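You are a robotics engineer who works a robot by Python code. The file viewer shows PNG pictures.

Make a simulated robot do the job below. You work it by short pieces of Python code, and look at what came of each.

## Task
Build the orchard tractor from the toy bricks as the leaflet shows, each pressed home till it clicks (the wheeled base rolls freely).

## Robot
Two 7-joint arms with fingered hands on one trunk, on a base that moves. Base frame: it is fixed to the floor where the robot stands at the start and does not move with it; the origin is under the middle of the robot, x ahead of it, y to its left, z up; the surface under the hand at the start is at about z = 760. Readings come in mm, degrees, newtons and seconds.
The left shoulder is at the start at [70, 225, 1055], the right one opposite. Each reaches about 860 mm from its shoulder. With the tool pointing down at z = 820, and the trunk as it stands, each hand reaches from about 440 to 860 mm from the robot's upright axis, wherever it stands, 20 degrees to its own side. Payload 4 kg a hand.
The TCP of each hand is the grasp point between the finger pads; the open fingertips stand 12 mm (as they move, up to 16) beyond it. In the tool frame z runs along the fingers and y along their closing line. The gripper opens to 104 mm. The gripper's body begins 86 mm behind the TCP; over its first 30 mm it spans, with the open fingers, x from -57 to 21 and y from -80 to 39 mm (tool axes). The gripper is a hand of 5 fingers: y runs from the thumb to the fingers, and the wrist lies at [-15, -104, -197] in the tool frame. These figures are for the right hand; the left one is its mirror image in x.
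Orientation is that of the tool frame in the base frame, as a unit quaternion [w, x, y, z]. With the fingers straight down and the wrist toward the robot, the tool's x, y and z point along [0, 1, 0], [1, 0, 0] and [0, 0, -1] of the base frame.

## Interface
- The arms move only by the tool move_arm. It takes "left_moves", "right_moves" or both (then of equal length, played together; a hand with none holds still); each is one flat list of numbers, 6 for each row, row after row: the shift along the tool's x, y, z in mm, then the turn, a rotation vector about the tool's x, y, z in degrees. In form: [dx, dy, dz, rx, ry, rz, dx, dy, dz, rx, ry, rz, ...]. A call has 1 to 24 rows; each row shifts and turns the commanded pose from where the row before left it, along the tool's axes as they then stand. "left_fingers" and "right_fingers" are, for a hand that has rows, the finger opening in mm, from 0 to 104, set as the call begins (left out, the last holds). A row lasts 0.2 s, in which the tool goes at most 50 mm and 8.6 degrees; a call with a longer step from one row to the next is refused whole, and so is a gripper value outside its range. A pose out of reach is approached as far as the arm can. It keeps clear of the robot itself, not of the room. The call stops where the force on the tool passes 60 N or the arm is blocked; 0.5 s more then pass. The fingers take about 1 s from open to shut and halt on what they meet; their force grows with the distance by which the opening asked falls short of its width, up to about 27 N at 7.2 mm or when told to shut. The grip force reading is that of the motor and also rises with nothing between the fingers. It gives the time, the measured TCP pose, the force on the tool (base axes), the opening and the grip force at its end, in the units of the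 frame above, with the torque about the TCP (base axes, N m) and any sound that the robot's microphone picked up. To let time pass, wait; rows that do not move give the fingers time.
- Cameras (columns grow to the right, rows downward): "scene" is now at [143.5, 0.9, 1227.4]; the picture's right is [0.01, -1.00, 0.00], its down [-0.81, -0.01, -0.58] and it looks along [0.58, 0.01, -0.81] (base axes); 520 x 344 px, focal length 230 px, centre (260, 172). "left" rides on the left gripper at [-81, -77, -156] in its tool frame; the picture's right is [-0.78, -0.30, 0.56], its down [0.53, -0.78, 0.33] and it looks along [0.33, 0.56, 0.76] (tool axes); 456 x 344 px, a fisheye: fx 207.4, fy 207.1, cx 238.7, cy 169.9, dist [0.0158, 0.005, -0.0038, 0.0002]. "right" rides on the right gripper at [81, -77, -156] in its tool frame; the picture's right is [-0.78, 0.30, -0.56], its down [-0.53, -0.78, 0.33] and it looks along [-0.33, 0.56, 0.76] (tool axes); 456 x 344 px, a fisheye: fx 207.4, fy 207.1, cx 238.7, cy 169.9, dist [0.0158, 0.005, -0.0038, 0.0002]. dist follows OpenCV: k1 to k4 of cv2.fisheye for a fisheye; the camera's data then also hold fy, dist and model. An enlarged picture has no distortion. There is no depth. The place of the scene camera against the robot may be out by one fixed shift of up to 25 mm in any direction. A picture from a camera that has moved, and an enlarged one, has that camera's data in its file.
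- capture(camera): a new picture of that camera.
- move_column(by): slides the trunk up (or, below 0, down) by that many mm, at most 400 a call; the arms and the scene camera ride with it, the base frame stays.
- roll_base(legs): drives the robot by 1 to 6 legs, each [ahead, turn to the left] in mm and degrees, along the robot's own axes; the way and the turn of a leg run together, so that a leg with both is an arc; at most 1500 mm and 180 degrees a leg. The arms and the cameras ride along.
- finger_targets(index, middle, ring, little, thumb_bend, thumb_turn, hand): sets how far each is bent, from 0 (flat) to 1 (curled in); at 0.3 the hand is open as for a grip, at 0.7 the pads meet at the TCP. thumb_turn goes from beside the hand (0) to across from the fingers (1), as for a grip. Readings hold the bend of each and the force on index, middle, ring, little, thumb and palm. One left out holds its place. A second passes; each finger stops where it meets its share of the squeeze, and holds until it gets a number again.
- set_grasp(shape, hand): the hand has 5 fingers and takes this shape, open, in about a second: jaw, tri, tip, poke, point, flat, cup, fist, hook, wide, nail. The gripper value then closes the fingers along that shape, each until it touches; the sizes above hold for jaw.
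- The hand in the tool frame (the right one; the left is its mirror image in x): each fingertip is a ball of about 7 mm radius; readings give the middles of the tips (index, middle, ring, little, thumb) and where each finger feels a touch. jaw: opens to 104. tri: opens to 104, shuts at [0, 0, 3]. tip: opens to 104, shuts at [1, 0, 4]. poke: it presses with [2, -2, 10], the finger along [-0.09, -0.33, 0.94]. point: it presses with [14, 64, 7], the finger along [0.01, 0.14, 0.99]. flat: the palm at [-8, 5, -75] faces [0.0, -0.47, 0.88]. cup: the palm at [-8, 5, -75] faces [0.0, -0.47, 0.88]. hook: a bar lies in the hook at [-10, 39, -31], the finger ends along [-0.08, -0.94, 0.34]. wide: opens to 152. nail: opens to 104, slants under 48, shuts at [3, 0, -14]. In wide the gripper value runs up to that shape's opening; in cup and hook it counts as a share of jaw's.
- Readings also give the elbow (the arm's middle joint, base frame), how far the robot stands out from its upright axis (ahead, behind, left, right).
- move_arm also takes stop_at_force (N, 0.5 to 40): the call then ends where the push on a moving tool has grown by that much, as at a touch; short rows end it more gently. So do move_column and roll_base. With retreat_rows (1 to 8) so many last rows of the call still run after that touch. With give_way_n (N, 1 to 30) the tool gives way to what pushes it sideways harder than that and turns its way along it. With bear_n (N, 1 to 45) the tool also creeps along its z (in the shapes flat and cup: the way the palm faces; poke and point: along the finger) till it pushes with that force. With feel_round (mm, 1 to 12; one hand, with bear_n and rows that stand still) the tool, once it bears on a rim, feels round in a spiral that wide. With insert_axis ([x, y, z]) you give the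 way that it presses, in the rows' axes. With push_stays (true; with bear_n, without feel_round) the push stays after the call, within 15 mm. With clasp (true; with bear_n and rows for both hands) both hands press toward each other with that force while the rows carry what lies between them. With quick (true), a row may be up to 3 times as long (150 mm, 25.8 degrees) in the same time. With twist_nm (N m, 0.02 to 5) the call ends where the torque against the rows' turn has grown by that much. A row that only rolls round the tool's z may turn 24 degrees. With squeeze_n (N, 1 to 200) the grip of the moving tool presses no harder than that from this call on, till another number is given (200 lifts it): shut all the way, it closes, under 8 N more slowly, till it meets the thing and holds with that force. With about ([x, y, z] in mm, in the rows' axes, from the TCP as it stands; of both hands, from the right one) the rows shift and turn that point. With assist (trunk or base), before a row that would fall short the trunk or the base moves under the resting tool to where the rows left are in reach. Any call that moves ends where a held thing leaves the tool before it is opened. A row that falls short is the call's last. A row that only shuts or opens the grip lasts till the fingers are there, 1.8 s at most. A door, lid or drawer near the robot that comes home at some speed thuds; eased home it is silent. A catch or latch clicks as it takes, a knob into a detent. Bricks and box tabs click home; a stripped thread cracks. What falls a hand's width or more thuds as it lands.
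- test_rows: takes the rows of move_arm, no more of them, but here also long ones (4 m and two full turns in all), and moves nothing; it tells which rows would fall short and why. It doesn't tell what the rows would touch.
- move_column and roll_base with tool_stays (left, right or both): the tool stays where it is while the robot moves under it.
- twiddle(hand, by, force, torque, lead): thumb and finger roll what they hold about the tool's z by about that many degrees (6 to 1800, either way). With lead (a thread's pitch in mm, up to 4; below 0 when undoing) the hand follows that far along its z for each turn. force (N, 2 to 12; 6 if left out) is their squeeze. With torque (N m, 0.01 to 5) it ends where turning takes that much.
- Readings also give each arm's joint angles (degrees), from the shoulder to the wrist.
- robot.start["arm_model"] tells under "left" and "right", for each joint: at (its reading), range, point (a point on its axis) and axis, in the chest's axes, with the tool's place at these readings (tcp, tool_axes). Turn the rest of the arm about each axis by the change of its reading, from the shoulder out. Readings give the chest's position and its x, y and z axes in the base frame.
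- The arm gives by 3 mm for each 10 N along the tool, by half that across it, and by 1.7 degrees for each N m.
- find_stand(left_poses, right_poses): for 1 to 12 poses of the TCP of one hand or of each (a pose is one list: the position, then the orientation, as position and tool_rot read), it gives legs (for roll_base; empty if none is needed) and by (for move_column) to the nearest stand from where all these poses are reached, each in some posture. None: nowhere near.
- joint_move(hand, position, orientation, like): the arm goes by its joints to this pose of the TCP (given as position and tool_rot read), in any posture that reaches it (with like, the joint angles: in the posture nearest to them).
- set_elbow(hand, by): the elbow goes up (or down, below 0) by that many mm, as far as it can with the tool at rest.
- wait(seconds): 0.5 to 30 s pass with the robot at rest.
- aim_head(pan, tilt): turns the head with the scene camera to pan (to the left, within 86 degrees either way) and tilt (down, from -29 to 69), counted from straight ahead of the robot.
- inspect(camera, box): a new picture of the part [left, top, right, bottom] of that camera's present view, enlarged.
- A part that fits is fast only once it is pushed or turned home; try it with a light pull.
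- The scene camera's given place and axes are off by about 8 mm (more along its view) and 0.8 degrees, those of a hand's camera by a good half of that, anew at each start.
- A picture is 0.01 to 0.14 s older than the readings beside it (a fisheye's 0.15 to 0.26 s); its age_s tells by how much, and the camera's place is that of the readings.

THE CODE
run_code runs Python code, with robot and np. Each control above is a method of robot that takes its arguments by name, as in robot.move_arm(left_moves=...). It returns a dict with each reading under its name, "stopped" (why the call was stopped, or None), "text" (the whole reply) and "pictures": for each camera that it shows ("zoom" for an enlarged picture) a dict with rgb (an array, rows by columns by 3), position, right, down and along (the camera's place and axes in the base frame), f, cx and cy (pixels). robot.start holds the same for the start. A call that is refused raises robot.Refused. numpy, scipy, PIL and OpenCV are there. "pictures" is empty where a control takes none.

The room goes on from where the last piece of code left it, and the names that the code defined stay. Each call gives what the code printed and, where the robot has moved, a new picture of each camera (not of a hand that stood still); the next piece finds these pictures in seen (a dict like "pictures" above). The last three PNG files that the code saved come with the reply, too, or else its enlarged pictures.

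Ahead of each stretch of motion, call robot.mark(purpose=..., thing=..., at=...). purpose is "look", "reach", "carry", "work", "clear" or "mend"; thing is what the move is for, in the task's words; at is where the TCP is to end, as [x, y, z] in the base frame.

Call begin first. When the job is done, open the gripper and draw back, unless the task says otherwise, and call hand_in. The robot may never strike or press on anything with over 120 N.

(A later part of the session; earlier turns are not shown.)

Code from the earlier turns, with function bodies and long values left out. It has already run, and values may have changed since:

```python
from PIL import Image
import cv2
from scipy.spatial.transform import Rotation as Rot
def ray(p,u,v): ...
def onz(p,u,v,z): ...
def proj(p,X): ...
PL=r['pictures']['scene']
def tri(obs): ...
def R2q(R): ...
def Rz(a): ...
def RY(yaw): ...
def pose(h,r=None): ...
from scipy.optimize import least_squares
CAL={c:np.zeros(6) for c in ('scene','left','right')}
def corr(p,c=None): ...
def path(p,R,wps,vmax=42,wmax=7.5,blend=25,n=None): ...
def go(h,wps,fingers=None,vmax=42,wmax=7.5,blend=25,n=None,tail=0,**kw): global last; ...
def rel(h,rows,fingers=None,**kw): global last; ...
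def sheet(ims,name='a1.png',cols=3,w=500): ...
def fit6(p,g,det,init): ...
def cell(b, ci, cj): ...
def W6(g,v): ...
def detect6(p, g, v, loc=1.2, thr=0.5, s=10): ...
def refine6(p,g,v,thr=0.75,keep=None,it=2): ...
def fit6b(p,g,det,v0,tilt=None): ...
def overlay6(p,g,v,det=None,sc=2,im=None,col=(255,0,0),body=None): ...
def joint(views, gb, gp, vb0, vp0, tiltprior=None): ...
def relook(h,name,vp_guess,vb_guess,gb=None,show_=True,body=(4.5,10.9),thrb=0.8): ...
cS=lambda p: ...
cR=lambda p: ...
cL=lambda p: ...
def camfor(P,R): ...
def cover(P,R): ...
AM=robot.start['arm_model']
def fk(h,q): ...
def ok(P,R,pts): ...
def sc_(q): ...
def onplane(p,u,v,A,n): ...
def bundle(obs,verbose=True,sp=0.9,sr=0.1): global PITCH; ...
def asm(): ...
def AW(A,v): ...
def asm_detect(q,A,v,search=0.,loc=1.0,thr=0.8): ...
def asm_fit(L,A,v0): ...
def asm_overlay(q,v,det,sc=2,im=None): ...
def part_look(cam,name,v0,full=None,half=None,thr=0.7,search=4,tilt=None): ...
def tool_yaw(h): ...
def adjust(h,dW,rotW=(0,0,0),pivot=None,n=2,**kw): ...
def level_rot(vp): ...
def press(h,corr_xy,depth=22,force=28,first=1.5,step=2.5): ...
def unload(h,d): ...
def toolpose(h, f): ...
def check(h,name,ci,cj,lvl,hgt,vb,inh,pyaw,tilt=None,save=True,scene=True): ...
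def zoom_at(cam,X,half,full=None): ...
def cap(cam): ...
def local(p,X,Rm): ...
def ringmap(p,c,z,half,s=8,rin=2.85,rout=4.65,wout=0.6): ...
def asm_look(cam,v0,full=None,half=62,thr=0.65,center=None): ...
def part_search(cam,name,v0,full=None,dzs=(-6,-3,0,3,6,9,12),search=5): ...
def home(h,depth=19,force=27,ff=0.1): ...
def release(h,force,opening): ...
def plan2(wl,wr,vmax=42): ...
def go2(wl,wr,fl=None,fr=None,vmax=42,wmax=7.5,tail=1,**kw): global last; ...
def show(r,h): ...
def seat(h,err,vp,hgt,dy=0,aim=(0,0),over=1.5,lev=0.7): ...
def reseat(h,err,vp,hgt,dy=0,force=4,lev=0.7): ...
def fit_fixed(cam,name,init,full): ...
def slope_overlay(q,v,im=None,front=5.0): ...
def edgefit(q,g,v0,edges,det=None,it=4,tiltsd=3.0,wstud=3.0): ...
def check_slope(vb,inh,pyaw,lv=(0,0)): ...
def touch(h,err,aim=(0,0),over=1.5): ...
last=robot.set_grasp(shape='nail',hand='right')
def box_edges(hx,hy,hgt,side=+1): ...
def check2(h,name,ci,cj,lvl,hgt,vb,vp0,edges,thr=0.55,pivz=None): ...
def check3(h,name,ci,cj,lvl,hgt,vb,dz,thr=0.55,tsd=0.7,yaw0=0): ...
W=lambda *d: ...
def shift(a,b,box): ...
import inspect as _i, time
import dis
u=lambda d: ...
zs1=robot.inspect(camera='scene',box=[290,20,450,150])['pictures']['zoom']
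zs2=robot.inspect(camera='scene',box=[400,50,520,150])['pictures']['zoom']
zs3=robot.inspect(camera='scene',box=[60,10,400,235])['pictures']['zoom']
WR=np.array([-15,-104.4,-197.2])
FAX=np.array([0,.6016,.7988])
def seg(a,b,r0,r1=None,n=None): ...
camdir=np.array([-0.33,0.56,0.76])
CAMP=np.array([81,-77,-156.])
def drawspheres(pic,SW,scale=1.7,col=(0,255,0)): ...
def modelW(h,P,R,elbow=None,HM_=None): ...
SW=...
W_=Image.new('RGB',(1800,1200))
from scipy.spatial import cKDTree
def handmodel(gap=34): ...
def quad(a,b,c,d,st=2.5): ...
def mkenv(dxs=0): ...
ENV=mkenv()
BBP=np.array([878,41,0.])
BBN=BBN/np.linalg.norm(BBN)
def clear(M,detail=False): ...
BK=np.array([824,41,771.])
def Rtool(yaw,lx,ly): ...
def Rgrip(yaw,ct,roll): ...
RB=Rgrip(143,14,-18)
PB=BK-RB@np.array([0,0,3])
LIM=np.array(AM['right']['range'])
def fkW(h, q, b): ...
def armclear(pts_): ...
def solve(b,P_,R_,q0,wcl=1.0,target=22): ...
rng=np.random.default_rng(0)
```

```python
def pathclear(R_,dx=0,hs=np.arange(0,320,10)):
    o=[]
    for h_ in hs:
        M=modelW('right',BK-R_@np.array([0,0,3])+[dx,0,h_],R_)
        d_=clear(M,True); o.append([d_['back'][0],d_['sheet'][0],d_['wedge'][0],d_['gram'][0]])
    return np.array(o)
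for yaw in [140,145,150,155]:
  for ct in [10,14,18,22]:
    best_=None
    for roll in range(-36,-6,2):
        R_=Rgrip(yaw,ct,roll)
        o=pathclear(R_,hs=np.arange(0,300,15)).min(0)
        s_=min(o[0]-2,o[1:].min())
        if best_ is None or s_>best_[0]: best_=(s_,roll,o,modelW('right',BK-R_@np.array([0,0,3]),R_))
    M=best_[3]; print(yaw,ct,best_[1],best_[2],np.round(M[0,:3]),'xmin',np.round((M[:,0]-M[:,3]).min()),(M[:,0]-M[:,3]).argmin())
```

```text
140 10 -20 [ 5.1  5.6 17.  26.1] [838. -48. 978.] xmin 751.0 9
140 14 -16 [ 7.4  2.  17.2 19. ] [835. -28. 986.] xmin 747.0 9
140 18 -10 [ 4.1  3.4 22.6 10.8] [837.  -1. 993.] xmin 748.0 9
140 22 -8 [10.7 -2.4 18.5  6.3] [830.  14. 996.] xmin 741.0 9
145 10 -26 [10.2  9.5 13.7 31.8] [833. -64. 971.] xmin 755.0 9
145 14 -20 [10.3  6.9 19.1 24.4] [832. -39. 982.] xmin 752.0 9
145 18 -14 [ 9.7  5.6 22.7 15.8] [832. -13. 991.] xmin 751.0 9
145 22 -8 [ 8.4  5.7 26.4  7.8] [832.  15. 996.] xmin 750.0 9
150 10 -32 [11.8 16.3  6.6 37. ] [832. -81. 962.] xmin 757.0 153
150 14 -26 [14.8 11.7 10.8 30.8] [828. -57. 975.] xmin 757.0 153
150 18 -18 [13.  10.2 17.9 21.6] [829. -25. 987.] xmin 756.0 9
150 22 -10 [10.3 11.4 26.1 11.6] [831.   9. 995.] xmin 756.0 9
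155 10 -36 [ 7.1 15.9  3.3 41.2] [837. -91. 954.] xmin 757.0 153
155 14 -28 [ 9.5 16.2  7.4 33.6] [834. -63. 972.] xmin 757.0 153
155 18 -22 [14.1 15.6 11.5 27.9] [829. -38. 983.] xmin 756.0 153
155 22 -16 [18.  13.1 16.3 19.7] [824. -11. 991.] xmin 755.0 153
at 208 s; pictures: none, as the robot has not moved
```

```python
RB=Rgrip(147,15,-21); PB=BK-RB@np.array([0,0,3])
print(pathclear(RB).min(0), modelW('right',PB,RB)[0])
t0=time.time()
out=[]
for bx in [150,175]:
  for th in [45,60,75]:
    for by in [-100,0,100]:
      for dz in [100,240,330]:
        b=(bx,by,th,dz); sols=[]
        for q0 in [[78,74,-138,70,-8,42,28],[-52,128,-31,89,45,41,-3]]:
            sols.append(solve(b,PB,RB,np.array(q0,float),target=20))
        sols.sort(key=lambda s:s[4]); s=sols[0]
        out.append((b,s))
        if s[2][0]>10: print(b,np.round(s[0]),round(s[1],1),np.round(s[2],1),np.round(s[3][3]),round(s[4],1))
      if time.time()-t0>100: break
print(time.time()-t0)
```

```text
[13.   7.2 16.8 25.4] [829.73 -40.2  982.14  38.  ]
(150, 0, 45, 100) [-64. 136.  -3.  83.  25.  36.  11.] 0.7 [12.3 11.2] [ 677. -117. 1242.] 78.3
(150, 0, 45, 240) [  76.   54. -137.   62.   -7.   34.   25.] 0.8 [11.  10.6] [ 680. -153. 1230.] 48.4
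(150, 100, 45, 100) [-58. 131. -18.  84.  32.  43.  -3.] 0.6 [12.7 10.9] [ 672.  -56. 1249.] 38.9
(150, -100, 60, 100) [-56. 124.  -9.  86.  21.  30.  18.] 0.3 [16.7 11.5] [ 699. -148. 1242.] 7.3
(150, -100, 60, 240) [  74.   64. -136.   66.   -4.   28.   27.] 0.2 [17.2 11.5] [ 705. -167. 1236.] 4.7
(150, -100, 60, 330) [  55.   48. -136.   41.   22.   36.   10.] 0.8 [12.  11.2] [ 676. -113. 1242.] 35.4
(150, 0, 60, 100) [-52. 128. -32.  90.  48.  41. -12.] 0.1 [18.3 11.7] [ 693.  -42. 1261.] 1.7
(150, 0, 60, 240) [  71.   75. -135.   70.    0.   31.   14.] 0.2 [17.1 11.5] [ 697. -131. 1248.] 4.8
(150, 0, 60, 330) [  51.   58. -135.   46.   29.   39.   -3.] 0.4 [15.5 11.4] [ 683.  -68. 1255.] 11.5
(150, 100, 60, 100) [-54. 126. -46.  88.  56.  54. -25.] 0.1 [18.5 11.7] [ 696.   44. 1250.] 1.4
(150, 100, 60, 240) [  63.   82. -135.   67.    9.   38.   -0.] 0.4 [15.8 11.3] [ 685.  -73. 1255.] 10.1
(150, 100, 60, 330) [  41.   62. -135.   43.   38.   48.  -13.] 0.5 [14.1 11.2] [ 677.   -9. 1251.] 19.5
(150, -100, 75, 100) [-38. 119. -45.  90.  46.  37.  -7.] 0.1 [19.1 11.8] [ 698.  -71. 1262.] 0.5
(150, -100, 75, 240) [  51.   83. -117.   71.    7.   28.   14.] 0.0 [20. 12.] [ 710. -138. 1251.] 0.0
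(150, -100, 75, 330) [  45.   63. -135.   48.   45.   39.   -6.] 0.3 [17.2 11.6] [ 690.  -64. 1258.] 4.4
(150, 0, 75, 100) [-32. 116. -63.  90.  53.  47. -21.] 0.0 [19.7 11.9] [ 699.    6. 1260.] 0.1
(150, 0, 75, 240) [-22.  88. -54.  71.  21.  35.  -5.] 0.0 [20.5 12. ] [ 703.  -76. 1264.] 0.0
(150, 0, 75, 330) [  31.   68. -129.   48.   51.   46.  -17.] 0.2 [17.6 11.7] [ 690.  -10. 1258.] 3.2
(150, 100, 75, 100) [-30. 111. -79.  85.  57.  60. -30.] 0.1 [19.2 11.9] [ 704.   80. 1239.] 0.4
(150, 100, 75, 240) [-27.  87. -67.  64.  40.  48. -22.] 0.0 [20. 12.] [ 700.   16. 1259.] 0.0
(150, 100, 75, 330) [   6.   67. -112.   38.   52.   56.  -20.] 0.7 [12.5 11.3] [ 674.   41. 1239.] 31.9
(175, -100, 45, 240) [  77.   43. -136.   61.  -13.   28.   38.] 0.4 [15.5 11.3] [ 706. -192. 1223.] 11.6
(175, 0, 45, 100) [-61. 134.  -3.  89.  22.  31.  12.] 0.3 [17.7 11.8] [ 700. -131. 1249.] 24.5
(175, 0, 45, 240) [  76.   57. -136.   69.  -13.   28.   29.] 0.3 [16.7 11.4] [ 703. -168. 1235.] 6.7
(175, 0, 45, 330) [  60.   43. -136.   46.   11.   35.   10.] 0.5 [14.3 11.2] [ 684. -114. 1246.] 18.5
(175, 100, 45, 100) [-55. 131. -20.  90.  34.  39.  -7.] 0.2 [18.1 11.7] [ 693.  -60. 1260.] 2.6
(175, 100, 45, 240) [  74.   67. -137.   70.  -10.   33.   17.] 0.5 [14.7 11.1] [ 687. -129. 1243.] 17.2
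(175, 100, 45, 330) [  56.   52. -136.   48.   16.   39.   -1.] 0.5 [14.9 11.2] [ 681.  -69. 1253.] 14.8
(175, -100, 60, 100) [-53. 125. -11.  92.  25.  26.  13.] 0.0 [22.5 12. ] [ 721. -148. 1252.] 0.0
(175, -100, 60, 240) [  69.   68. -126.   73.  -19.   23.   37.] 0.0 [21.9 12. ] [ 728. -191. 1234.] 0.0
(175, -100, 60, 330) [  57.   52. -133.   51.   20.   29.    8.] 0.0 [20. 12.] [ 708. -126. 1255.] 0.0
(175, 0, 60, 100) [-32. 114. -32.  96.  11.  28.  12.] 0.0 [20. 12.] [ 709. -136. 1252.] 0.0
(175, 0, 60, 240) [  64.   79. -125.   76.  -10.   26.   21.] 0.0 [21. 12.] [ 716. -153. 1248.] 0.0
(175, 0, 60, 330) [  41.   64. -112.   55.    8.   31.    5.] 0.0 [20. 12.] [ 705. -108. 1258.] 0.0
(175, 100, 60, 100) [-24. 115. -54.  94.  27.  38. -10.] 0.0 [20. 12.] [ 700.  -53. 1264.] 0.0
(175, 100, 60, 240) [  56.   85. -126.   74.    5.   33.    1.] 0.0 [20. 12.] [ 703.  -91. 1261.] 0.0
(175, 100, 60, 330) [  34.   68. -116.   52.   24.   40.  -12.] 0.0 [20. 12.] [ 700.  -41. 1264.] 0.0
(175, -100, 75, 100) [  3. 109. -63.  97.   1.  25.  25.] 0.0 [21.1 12. ] [ 719. -168. 1243.] 0.0
(175, -100, 75, 240) [  51.   85. -117.   77.    7.   23.   12.] 0.0 [26.3 12. ] [ 734. -146. 1258.] 0.0
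(175, -100, 75, 330) [ 11.  69. -74.  56.  -3.  28.  15.] 0.0 [20. 12.] [ 710. -137. 1252.] 0.0
(175, 0, 75, 100) [ 16. 113. -88.  97.  17.  32.   2.] 0.0 [20. 12.] [ 704. -100. 1260.] 0.0
(175, 0, 75, 240) [-14.  90. -65.  77.  30.  31. -13.] 0.0 [27.2 12. ] [ 730.  -72. 1275.] 0.0
(175, 0, 75, 330) [-12.  71. -57.  56.   8.  34.  -1.] 0.0 [20. 12.] [ 703.  -85. 1262.] 0.0
103.88326644897461
at 208 s; pictures: none, as the robot has not moved
```

```python
robot.mark(purpose='clear',thing='blue 2x2 brick',at=[430,230,960])
release('left',17.5,50)
p,R=pose('left')
go('left',[(np.array([p[0],p[1],905]),R),(np.array([480,0,950]),RY(5)),(np.array([430,230,960]),RY(10))],tail=2)
print(last['left_joint angles'],last['left_elbow'],last['stands out'],last['trunk travel left (down, up)'])
fs=cap('scene')
z_=zoom_at('scene',np.array([522,-215,820.]),60,fs)
Image.fromarray(z_['rgb']).resize((1040,688),Image.LANCZOS).save('b1.png')
```

```text
t=208.5 left P=[ 523.1 -197.9  846. ] rpy=[-0.98 -0.3   2.6 ] F=[0.8, -0.6, 0.7] T=[-0.01, -0.02, 0.02] gap=24.8 ff=[10.7, 10.0, 0.0, 0.0, 20.9, 0.0] elbowz=1043.3 stopped=None
    left_touch: [[-8.2, 16.0, 4.4], [8.8, 16.1, 3.1], -, -, [-0.9, -16.3, 3.2]]
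t=210.0 left P=[ 521.6 -197.2  846.3] rpy=[-0.9  -0.38  2.6 ] F=[-0.3, 1.1, -0.2] T=[0.0, -0.02, 0.01] gap=50.0 ff=[0.0, 0.1, 0.0, 0.0, 0.0, 0.0] elbowz=1043.3 stopped=None
t=213.6 left P=[433.3 231.  959.6] rpy=[-0.16  0.01  9.66] F=[0.0, 0.0, -0.6] T=[-0.01, 0.04, 0.0] gap=50.0 ff=[0.1, 0.0, 0.0, 0.1, 0.0, 0.1] elbowz=1099.1 stopped=None
[104.0, 64.7, -82.0, 136.4, 72.4, -93.6, 79.0] [219.6, 513.9, 1099.1] [519.0, 270.0, 579.0, 620.0] [-554.0, 386.0]
at 214 s; pictures: scene, left, b1.png
```

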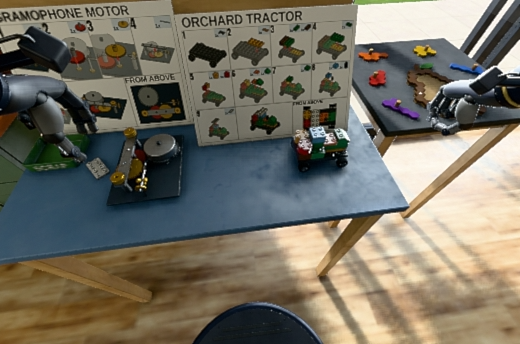

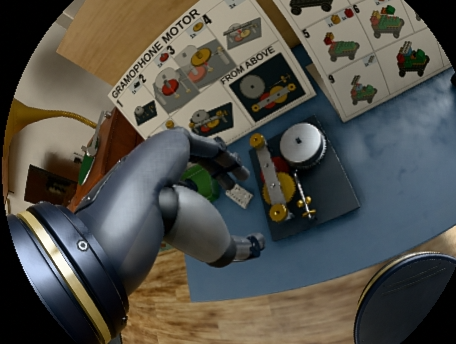

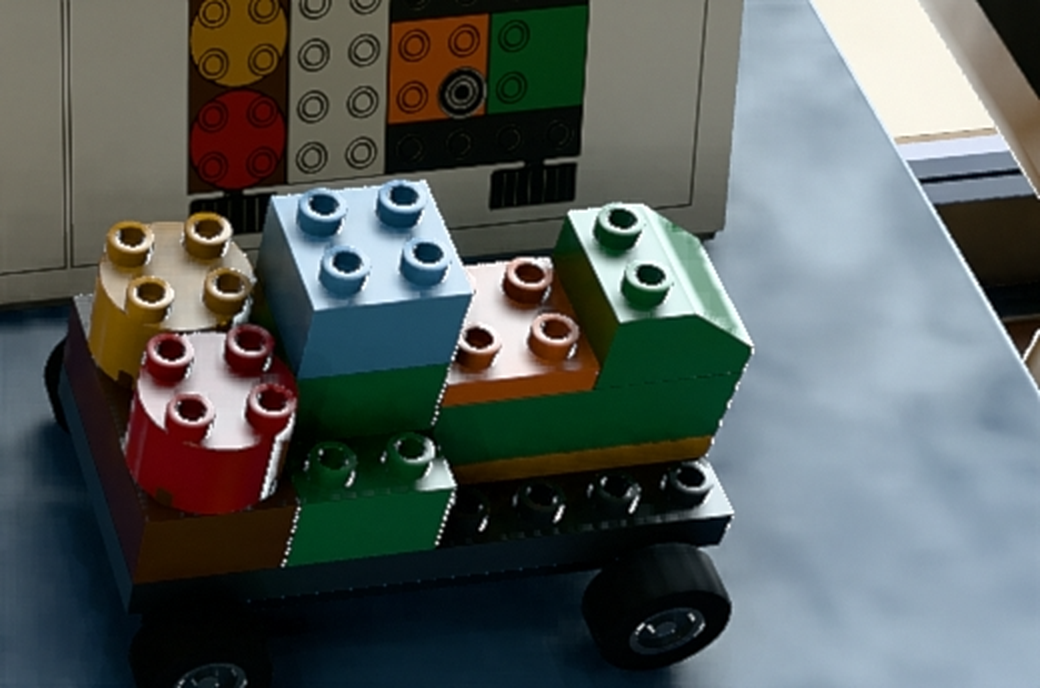

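```python
fl=cap('left')
za=robot.inspect(camera='left',box=[0,40,160,260])['pictures']['zoom']
W_=Image.new('RGB',(1900,1032))
W_.paste(Image.fromarray(fl['rgb']).resize((1368,1032),Image.LANCZOS),(0,0))
W_.paste(Image.fromarray(za['rgb']),(1370,0))
W_.save('b1.png')
Image.fromarray(PL['rgb']).resize((1560,1032),Image.LANCZOS).save('b2.png')
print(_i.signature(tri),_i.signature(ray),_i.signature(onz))
```

```text
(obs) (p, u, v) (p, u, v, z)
at 214 s; pictures: b1.png, b2.png
```

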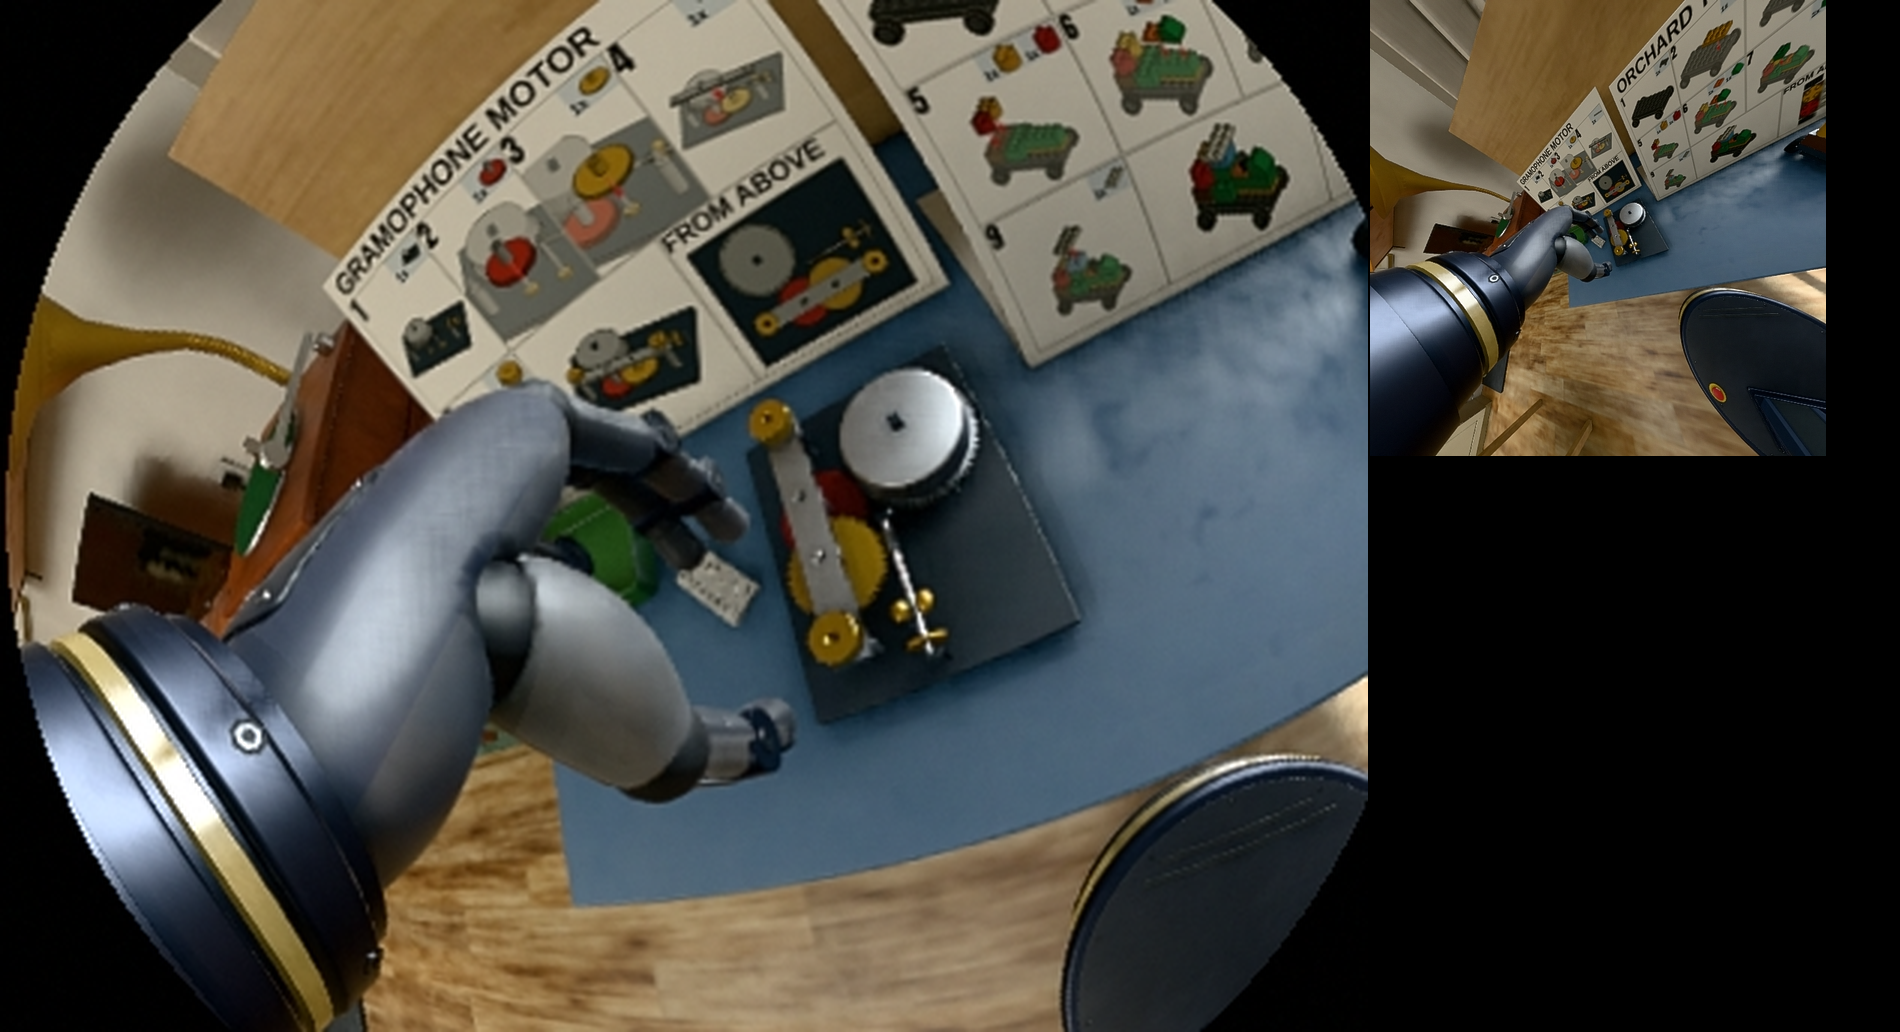

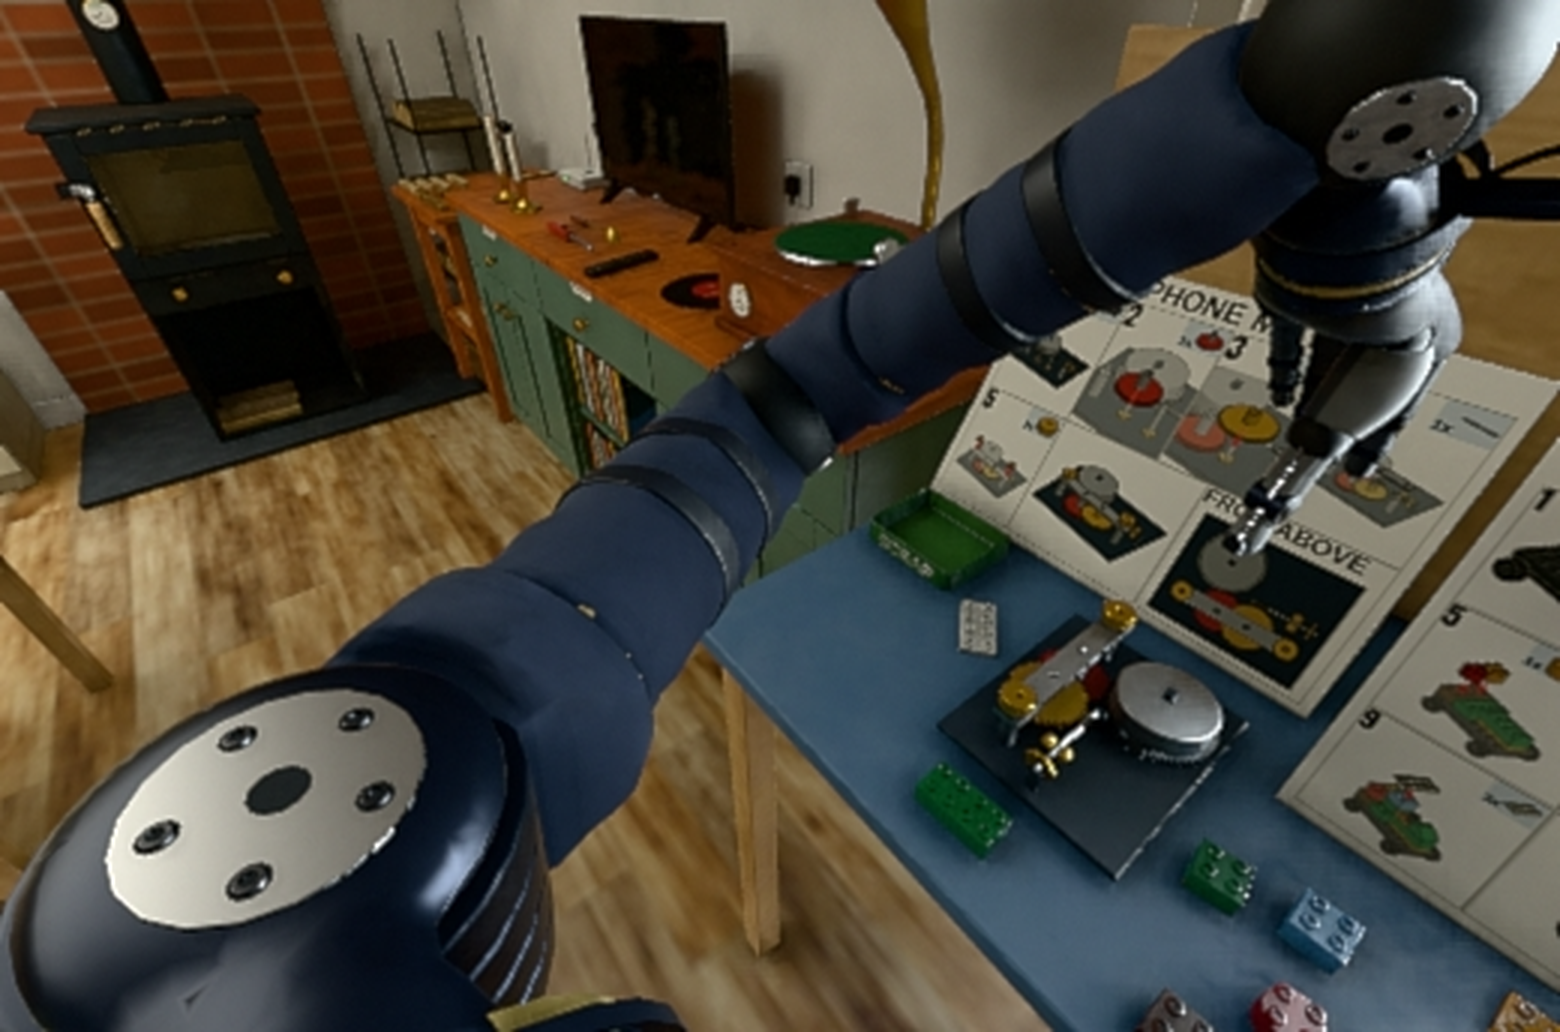

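```python
def swivel(h,q,b):
    P_,R_,pts_=fkW(h,q,b); s_,e_,w_=pts_[1],pts_[3],pts_[5]
    a=(w_-s_)/np.linalg.norm(w_-s_); up_=np.array([0,0,1.])-a*a[2]; up_/=np.linalg.norm(up_); sd=np.cross(a,up_)
    return np.degrees(np.arctan2((e_-s_)@sd,(e_-s_)@up_))   # 0 = on top, + = to the right seen from the shoulder
def ik(b,P_,R_,q0,sw):
    def f(q):
        p,R,pts_=fkW('right',q,b)
        return list((p-P_)*3)+list(np.degrees(Rot.from_matrix(R@R_.T).as_rotvec())*10)+[swivel('right',q,b)-sw]
    s=least_squares(f,np.clip(q0,LIM[:,0]+1,LIM[:,1]-1),bounds=(LIM[:,0],LIM[:,1]),max_nfev=100)
    return s.x,s.cost,fkW('right',s.x,b)[2]
for th in [65,75]:
  for sw in [0,10,20,30]:
    b=(165,0,th,140)
    q,c_,pts_=ik(b,PB,RB,np.array([0,110,-80,90,20,30,0.]),sw)
    q2,c2_,pts2=ik((165,0,th,370),np.array([740,20,1090.]),RB,q,sw)
    print(th,sw,np.round(q),round(c_,2),np.round(pts_[3]),np.round(armclear(pts_),1),'| pre',np.round(q2),round(c2_,2),np.round(pts2[3]))
```

```text
65 0 [-53. 119. -34.  90.  51.  38. -19.] 0.0 [ 720.  -38. 1273.] [25.1 12. ] | pre [-26. 130. -58. 116.  56.  34. -30.] 0.0 [ 677.  -55. 1601.]
65 10 [-44. 113. -34.  90.  37.  33. -10.] 0.0 [ 718.  -75. 1270.] [24.1 12. ] | pre [-14. 126. -61. 116.  42.  28. -19.] 0.0 [ 672. -100. 1597.]
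65 20 [-33. 108. -38.  90.  19.  30.   3.] 0.0 [ 713. -110. 1261.] [22. 12.] | pre [ -1. 123. -66. 116.  21.  23.  -2.] 0.0 [ 664. -143. 1586.]
65 30 [-15. 103. -48.  90.  -1.  29.  17.] 0.0 [ 705. -144. 1247.] [18.4 12. ] | pre [ 14. 120. -74. 116.  -5.  22.  21.] 0.0 [ 654. -184. 1568.]
75 0 [-25. 109. -63.  90.  47.  40. -20.] 0.0 [ 720.  -28. 1272.] [25.1 12. ] | pre [ -5. 126. -84. 116.  50.  36. -30.] 0.0 [ 675.  -46. 1600.]
75 10 [ -4. 107. -76.  90.  33.  35. -11.] 0.0 [ 714.  -64. 1269.] [23.4 12. ] | pre [  9. 125. -90. 116.  35.  30. -18.] 0.0 [ 665.  -90. 1596.]
75 20 [ 20. 106. -93.  90.  16.  32.   1.] 0.0 [ 706.  -99. 1261.] [20.5 12. ] | pre [ 23. 126. -96. 116.  15.  26.  -1.] 0.0 [ 652. -132. 1585.]
75 30 [  44.  107. -108.   90.   -3.   31.   15.] 0.0 [ 695. -131. 1247.] [16.1 12. ] | pre [  37.  127. -101.  116.   -8.   25.   19.] 0.0 [ 638. -171. 1567.]
at 214 s; pictures: none, as the robot has not moved
```

```python
bB=(165,0,65,370)
qpre,c_,pts_=ik(bB,np.array([740,20,1090.]),RB,np.array([-14,126,-61,116,42,28,-19.]),10)
Ppre,Rpre,_=fkW('right',qpre,(0,0,0,370))
q_now=np.array(last['right_joint angles'])
cl=[]
for t in np.linspace(0,1,11):
    P_,R_,pts_=fkW('right',q_now+(qpre-q_now)*t,(0,0,0,370))
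    cl.append(list(np.round(P_))+[round(min(clear(modelW('right',P_,R_,pts_[3])),999))])
print(np.array(cl)); print(Ppre,R2q(Rpre),qpre)
robot.mark(purpose='reach',thing='black 1x1 round brick',at=[823,41,774])
last=robot.move_column(by=370); print(last['stopped'],last['chest position'],last['right_position'])
last=robot.set_grasp(shape='tip',hand='right')
last=robot.joint_move(hand='right',position=[float(x) for x in Ppre],orientation=[float(x) for x in R2q(Rpre)],like=[float(x) for x in qpre])
print(last['text'])
```

```text
[[ 470. -431. 1250.  415.]
 [ 463. -454. 1218.  395.]
 [ 452. -476. 1190.  393.]
 [ 436. -495. 1166.  411.]
 [ 417. -511. 1145.  431.]
 [ 396. -523. 1128.  451.]
 [ 373. -530. 1114.  474.]
 [ 348. -533. 1104.  500.]
 [ 321. -530. 1096.  527.]
 [ 292. -523. 1091.  557.]
 [ 261. -513. 1090.  589.]]
[ 261.13 -512.67 1090.  ] [0.17128377444732912, 0.09173017840340199, 0.9708090939035773, -0.14063124181799636] [-14.18 126.17 -61.15 116.38  42.05  27.66 -18.94]
None [-0.5, 0.6, 1428.8] [470.2, -431.3, 1251.1]
t: 222.4
left_position: [432.9, 229.5, 1330.3]
left_tool_rot: [0.002, 0.645, 0.764, 0.0]
left_wrist_force: [0.3, -0.3, -0.7]
left_torque: [-0.01, 0.01, 0.01]
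left_finger_gap: 50.0
left_gripper_force: 0.0
left_shape: tri
left_bend: [0.5, 0.51, 0.95, 0.96, 0.5, 1.0]
left_finger forces: [0.1, 0.0, 0.0, 0.0, 0.0, 0.0]
left_fingertips: [[-8.6, 32.0, 3.8], [9.4, 31.7, 4.1], [25.1, -7.7, -55.3], [36.2, -8.1, -62.9], [-0.4, -33.5, 3.4]]
left_joint angles: [103.1, 64.7, -81.5, 136.5, 72.0, -93.7, 79.1]
left_elbow: [223.8, 512.8, 1466.3]
right_position: [260.9, -512.0, 1088.9]
right_tool_rot: [0.173, 0.091, 0.971, -0.14]
right_wrist_force: [0.6, -0.4, -0.5]
right_torque: [0.03, 0.0, -0.01]
right_finger_gap: 104.0
right_gripper_force: 0.1
right_shape: tip
right_bend: [0.3, 0.93, 0.95, 0.96, 0.3, 0.97]
right_finger forces: [0.0, 0.0, 0.0, 0.1, 0.0, 0.0]
right_fingertips: [[0.5, 58.4, 2.0], [-9.2, -3.4, -47.4], [-25.3, -7.1, -55.4], [-37.0, -8.0, -60.7], [0.3, -58.7, 2.0]]
right_joint angles: [-12.4, 124.7, -61.8, 116.1, 39.6, 26.5, -17.5]
right_elbow: [116.1, -505.5, 1598.0]
trunk travel left (down, up): [-924.0, 16.0]
robot x, y, heading: [-3.1, -4.2, 0.1]
stands out: [498.0, 270.0, 579.0, 612.0]
chest position: [-0.4, 0.6, 1428.7]
chest axes: [[1.0, 0.0, -0.0002], [0.0, 1.0, 0.0001], [0.0002, -0.0001, 1.0]]
head pan, tilt: [-5.0, 53.9]
at 222 s; pictures: scene, right, left
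```

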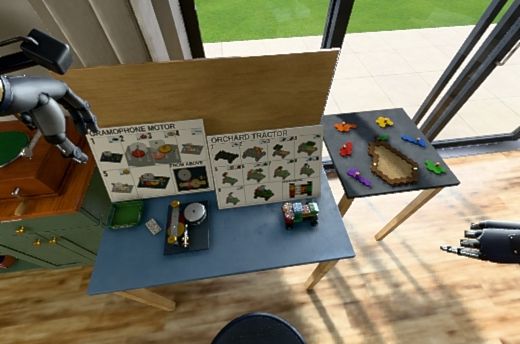

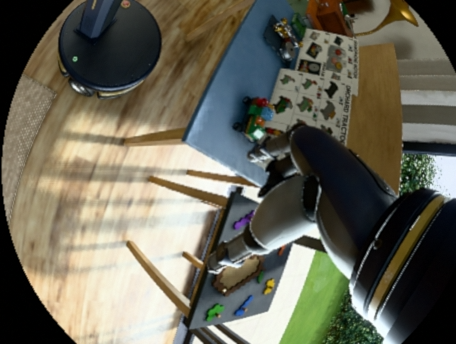

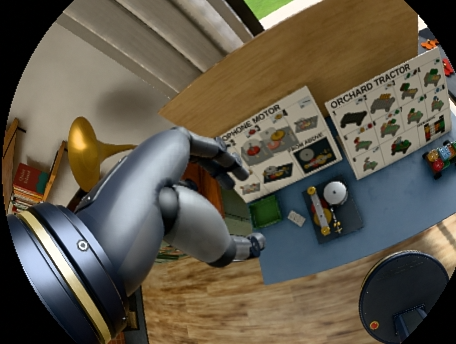

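```python
fs=cap('scene'); fr=cap('right')
def ovl(pic,lines,scale=2,col=(0,255,0)):
    im_=np.array(Image.fromarray(pic['rgb']).resize((int(pic['rgb'].shape[1]*scale),int(pic['rgb'].shape[0]*scale)),Image.LANCZOS))
    for L_ in lines:
        L_=np.array(L_,float)
        for a_,b_ in zip(L_[:-1],L_[1:]):
            X_=[a_+(b_-a_)*t for t in np.linspace(0,1,25)]
            X_=[x for x in X_ if (x-pic['position'])@pic['along']>0.1*np.linalg.norm(x-pic['position'])]
            if len(X_)<2: continue
            uv_=(np.array([proj(pic,x) for x in X_]).reshape(-1,2))*scale
            cv2.polylines(im_,[np.round(uv_*16).astype(np.int32)],False,col,1,cv2.LINE_AA,4)
    return im_
LINES=[[[601,-326,759],[587,99,759],[736,100,1025],[752,-317,1025],[601,-326,759]],[[676,118,759],[827,120,1025],[814,540,1025]],
 [[892,-372,759],[861,550,759]],[[892,-372,1215],[861,550,1215]],[[892,-372,759],[892,-372,1215]],[[356,-385,759],[325,540,759]],
 [[778,-237,762],[769,14,762],[716,14,955],[726,-237,955],[778,-237,762]],[[791,-320,762],[775,104,762]]]
z1=zoom_at('scene',np.array([760,-60,1000.]),330,fs)
circ=lambda r,z:[[r*np.cos(t),r*np.sin(t),z] for t in np.linspace(0,2*np.pi,25)]
z2=corr(robot.inspect(camera='right',box=[40,0,200,100])['pictures']['zoom'],CAL['right'])
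W_=Image.new('RGB',(1960,920))
W_.paste(Image.fromarray(ovl(z1,LINES)),(0,0)); W_.paste(Image.fromarray(ovl(z2,[circ(270,260),circ(120,760),circ(120,500)])),(1045,0)); W_.save('b1.png')
```

```text
at 222 s; pictures: b1.png
```

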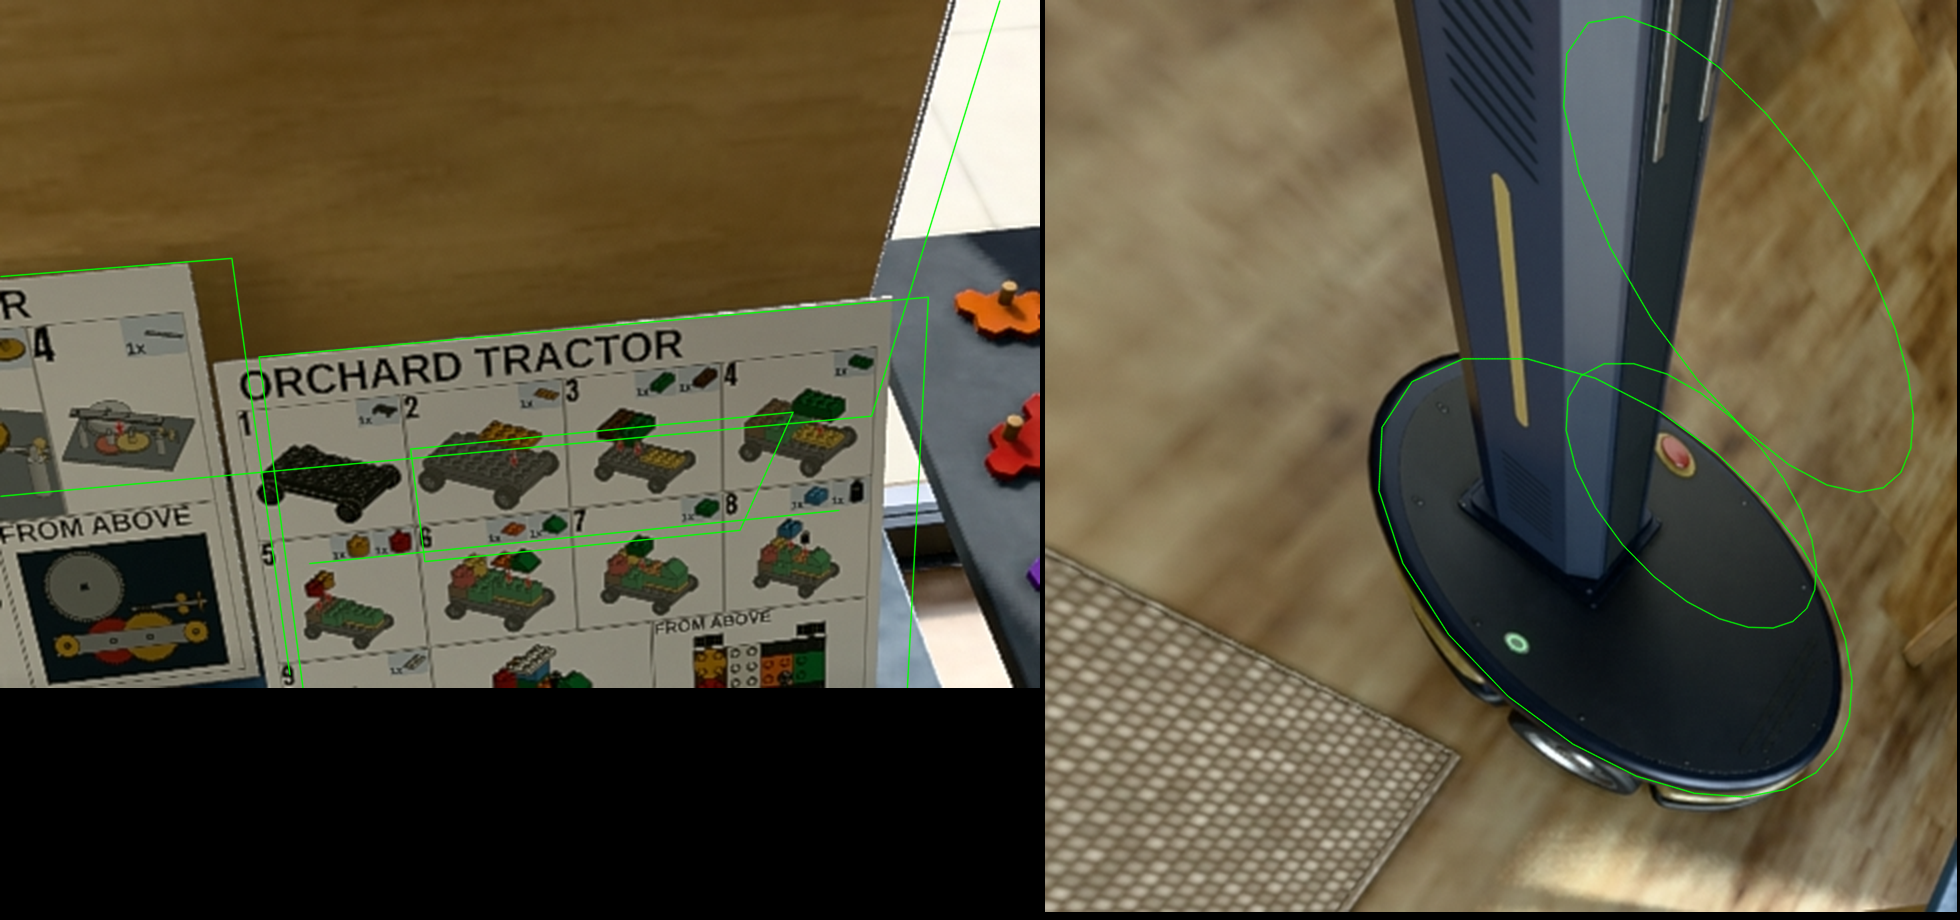

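```python
print(z1['position'],fs['position'],seen['scene']['position'])
zz=robot.inspect(camera='scene',box=[150,30,380,240])['pictures']['zoom']
print(zz['position'])
Image.fromarray(ovl(corr(zz,CAL['scene']),LINES,3)).save('b1.png')
```

```text
[ 144.    -8.4 1602.2] [ 144.    -8.4 1602.2] [ 144.    -8.4 1602.2]
[ 144.    -8.4 1602.2]
at 222 s; pictures: b1.png
```

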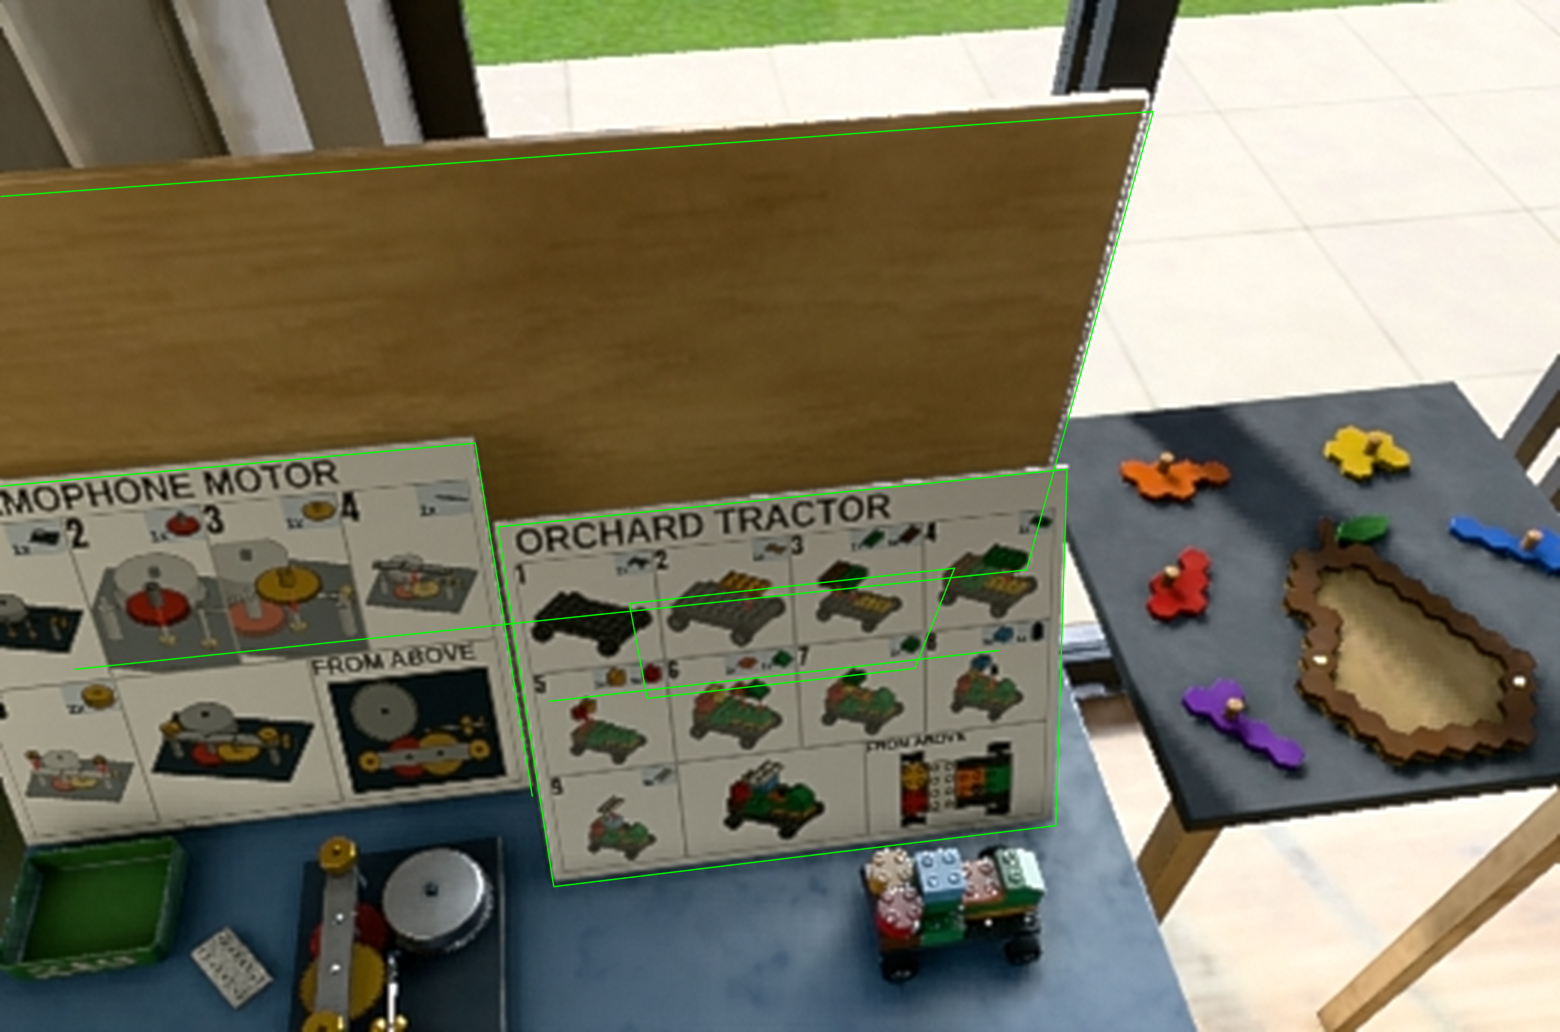

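```python
last=robot.roll_base(legs=[[165,0],[0,65]])
print(last['stopped']); print(last['text'])
```

```text
None
t: 226.8
left_position: [143.0, 490.4, 1329.7]
left_tool_rot: [0.001, 0.139, 0.99, 0.001]
left_wrist_force: [-1.4, 0.1, -0.3]
left_torque: [0.01, 0.02, 0.04]
left_finger_gap: 50.0
left_gripper_force: 0.0
left_shape: tri
left_bend: [0.5, 0.51, 0.95, 0.96, 0.5, 1.0]
left_finger forces: [0.0, 0.1, 0.0, 0.1, 0.0, 0.0]
left_fingertips: [[-8.6, 32.0, 3.8], [9.4, 31.7, 4.1], [25.1, -7.7, -55.3], [36.2, -8.1, -62.9], [-0.4, -33.5, 3.4]]
left_joint angles: [103.0, 64.7, -81.4, 136.4, 72.0, -93.8, 79.0]
left_elbow: [-207.9, 422.8, 1469.5]
right_position: [738.0, 12.6, 1089.9]
right_tool_rot: [0.221, -0.44, 0.87, -0.026]
right_wrist_force: [-0.8, -0.4, -0.9]
right_torque: [0.0, -0.01, 0.0]
right_finger_gap: 104.0
right_gripper_force: 0.1
right_shape: tip
right_bend: [0.3, 0.93, 0.95, 0.96, 0.3, 0.97]
right_finger forces: [0.1, 0.1, 0.0, 0.1, 0.0, 0.0]
right_fingertips: [[0.5, 58.4, 2.0], [-9.2, -3.4, -47.4], [-25.3, -7.1, -55.4], [-37.0, -8.0, -60.7], [0.3, -58.7, 2.0]]
right_joint angles: [-12.5, 124.7, -61.6, 115.9, 39.5, 26.5, -17.1]
right_elbow: [670.2, -113.4, 1597.0]
trunk travel left (down, up): [-924.0, 16.0]
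robot x, y, heading: [163.0, 3.0, 64.5]
stands out: [498.0, 270.0, 578.0, 613.0]
chest position: [163.8, -0.4, 1428.7]
chest axes: [[0.4326, 0.9016, -0.0001], [-0.9016, 0.4326, 0.0005], [0.0005, -0.0002, 1.0]]
head pan, tilt: [-5.0, 53.9]
at 227 s; pictures: scene, right, left
```

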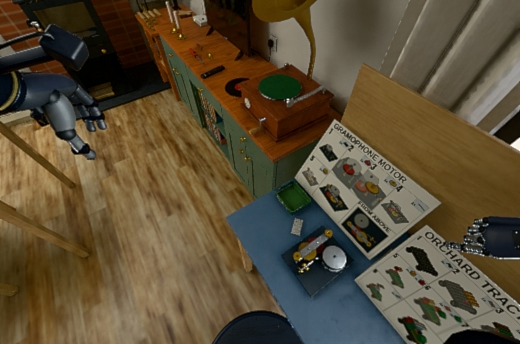

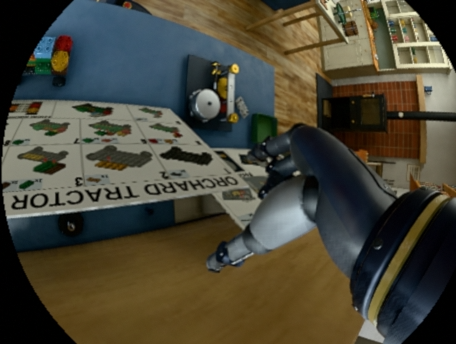

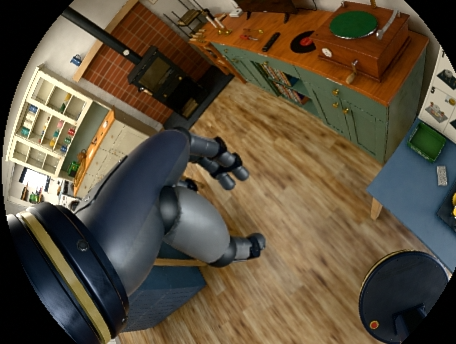

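```python
def zc(cam,box): return corr(robot.inspect(camera=cam,box=box)['pictures']['zoom'],CAL[cam])
V1=zc('right',[10,130,270,290]); V1b=zc('right',[110,180,200,250])
def bright(p,g=0.6):
    q=dict(p); q['rgb']=(255*(p['rgb']/255.)**g).astype(np.uint8); return q
BKL=[[[824+7.9*np.cos(t),41+7.9*np.sin(t),z] for t in np.linspace(0,6.283,17)] for z in (759.3,778.5)]
W_=Image.new('RGB',(1830,912))
W_.paste(Image.fromarray(ovl(bright(V1),LINES+BKL)),(0,0)); W_.paste(Image.fromarray(ovl(bright(V1b,0.5),LINES+BKL)),(915,0)); W_.save('b1.png')
print(V1['position'],V1['f'],V1b['f'])
Vs=zc('scene',[380,170,520,344])
Pr_,Rr_=pose('right')
Image.fromarray(ovl(bright(Vs,0.8),LINES,3)).save('b2.png')
```

```text
[ 695.15 -121.87 1222.5 ] 183.8 810.5
at 227 s; pictures: b1.png, b2.png
```

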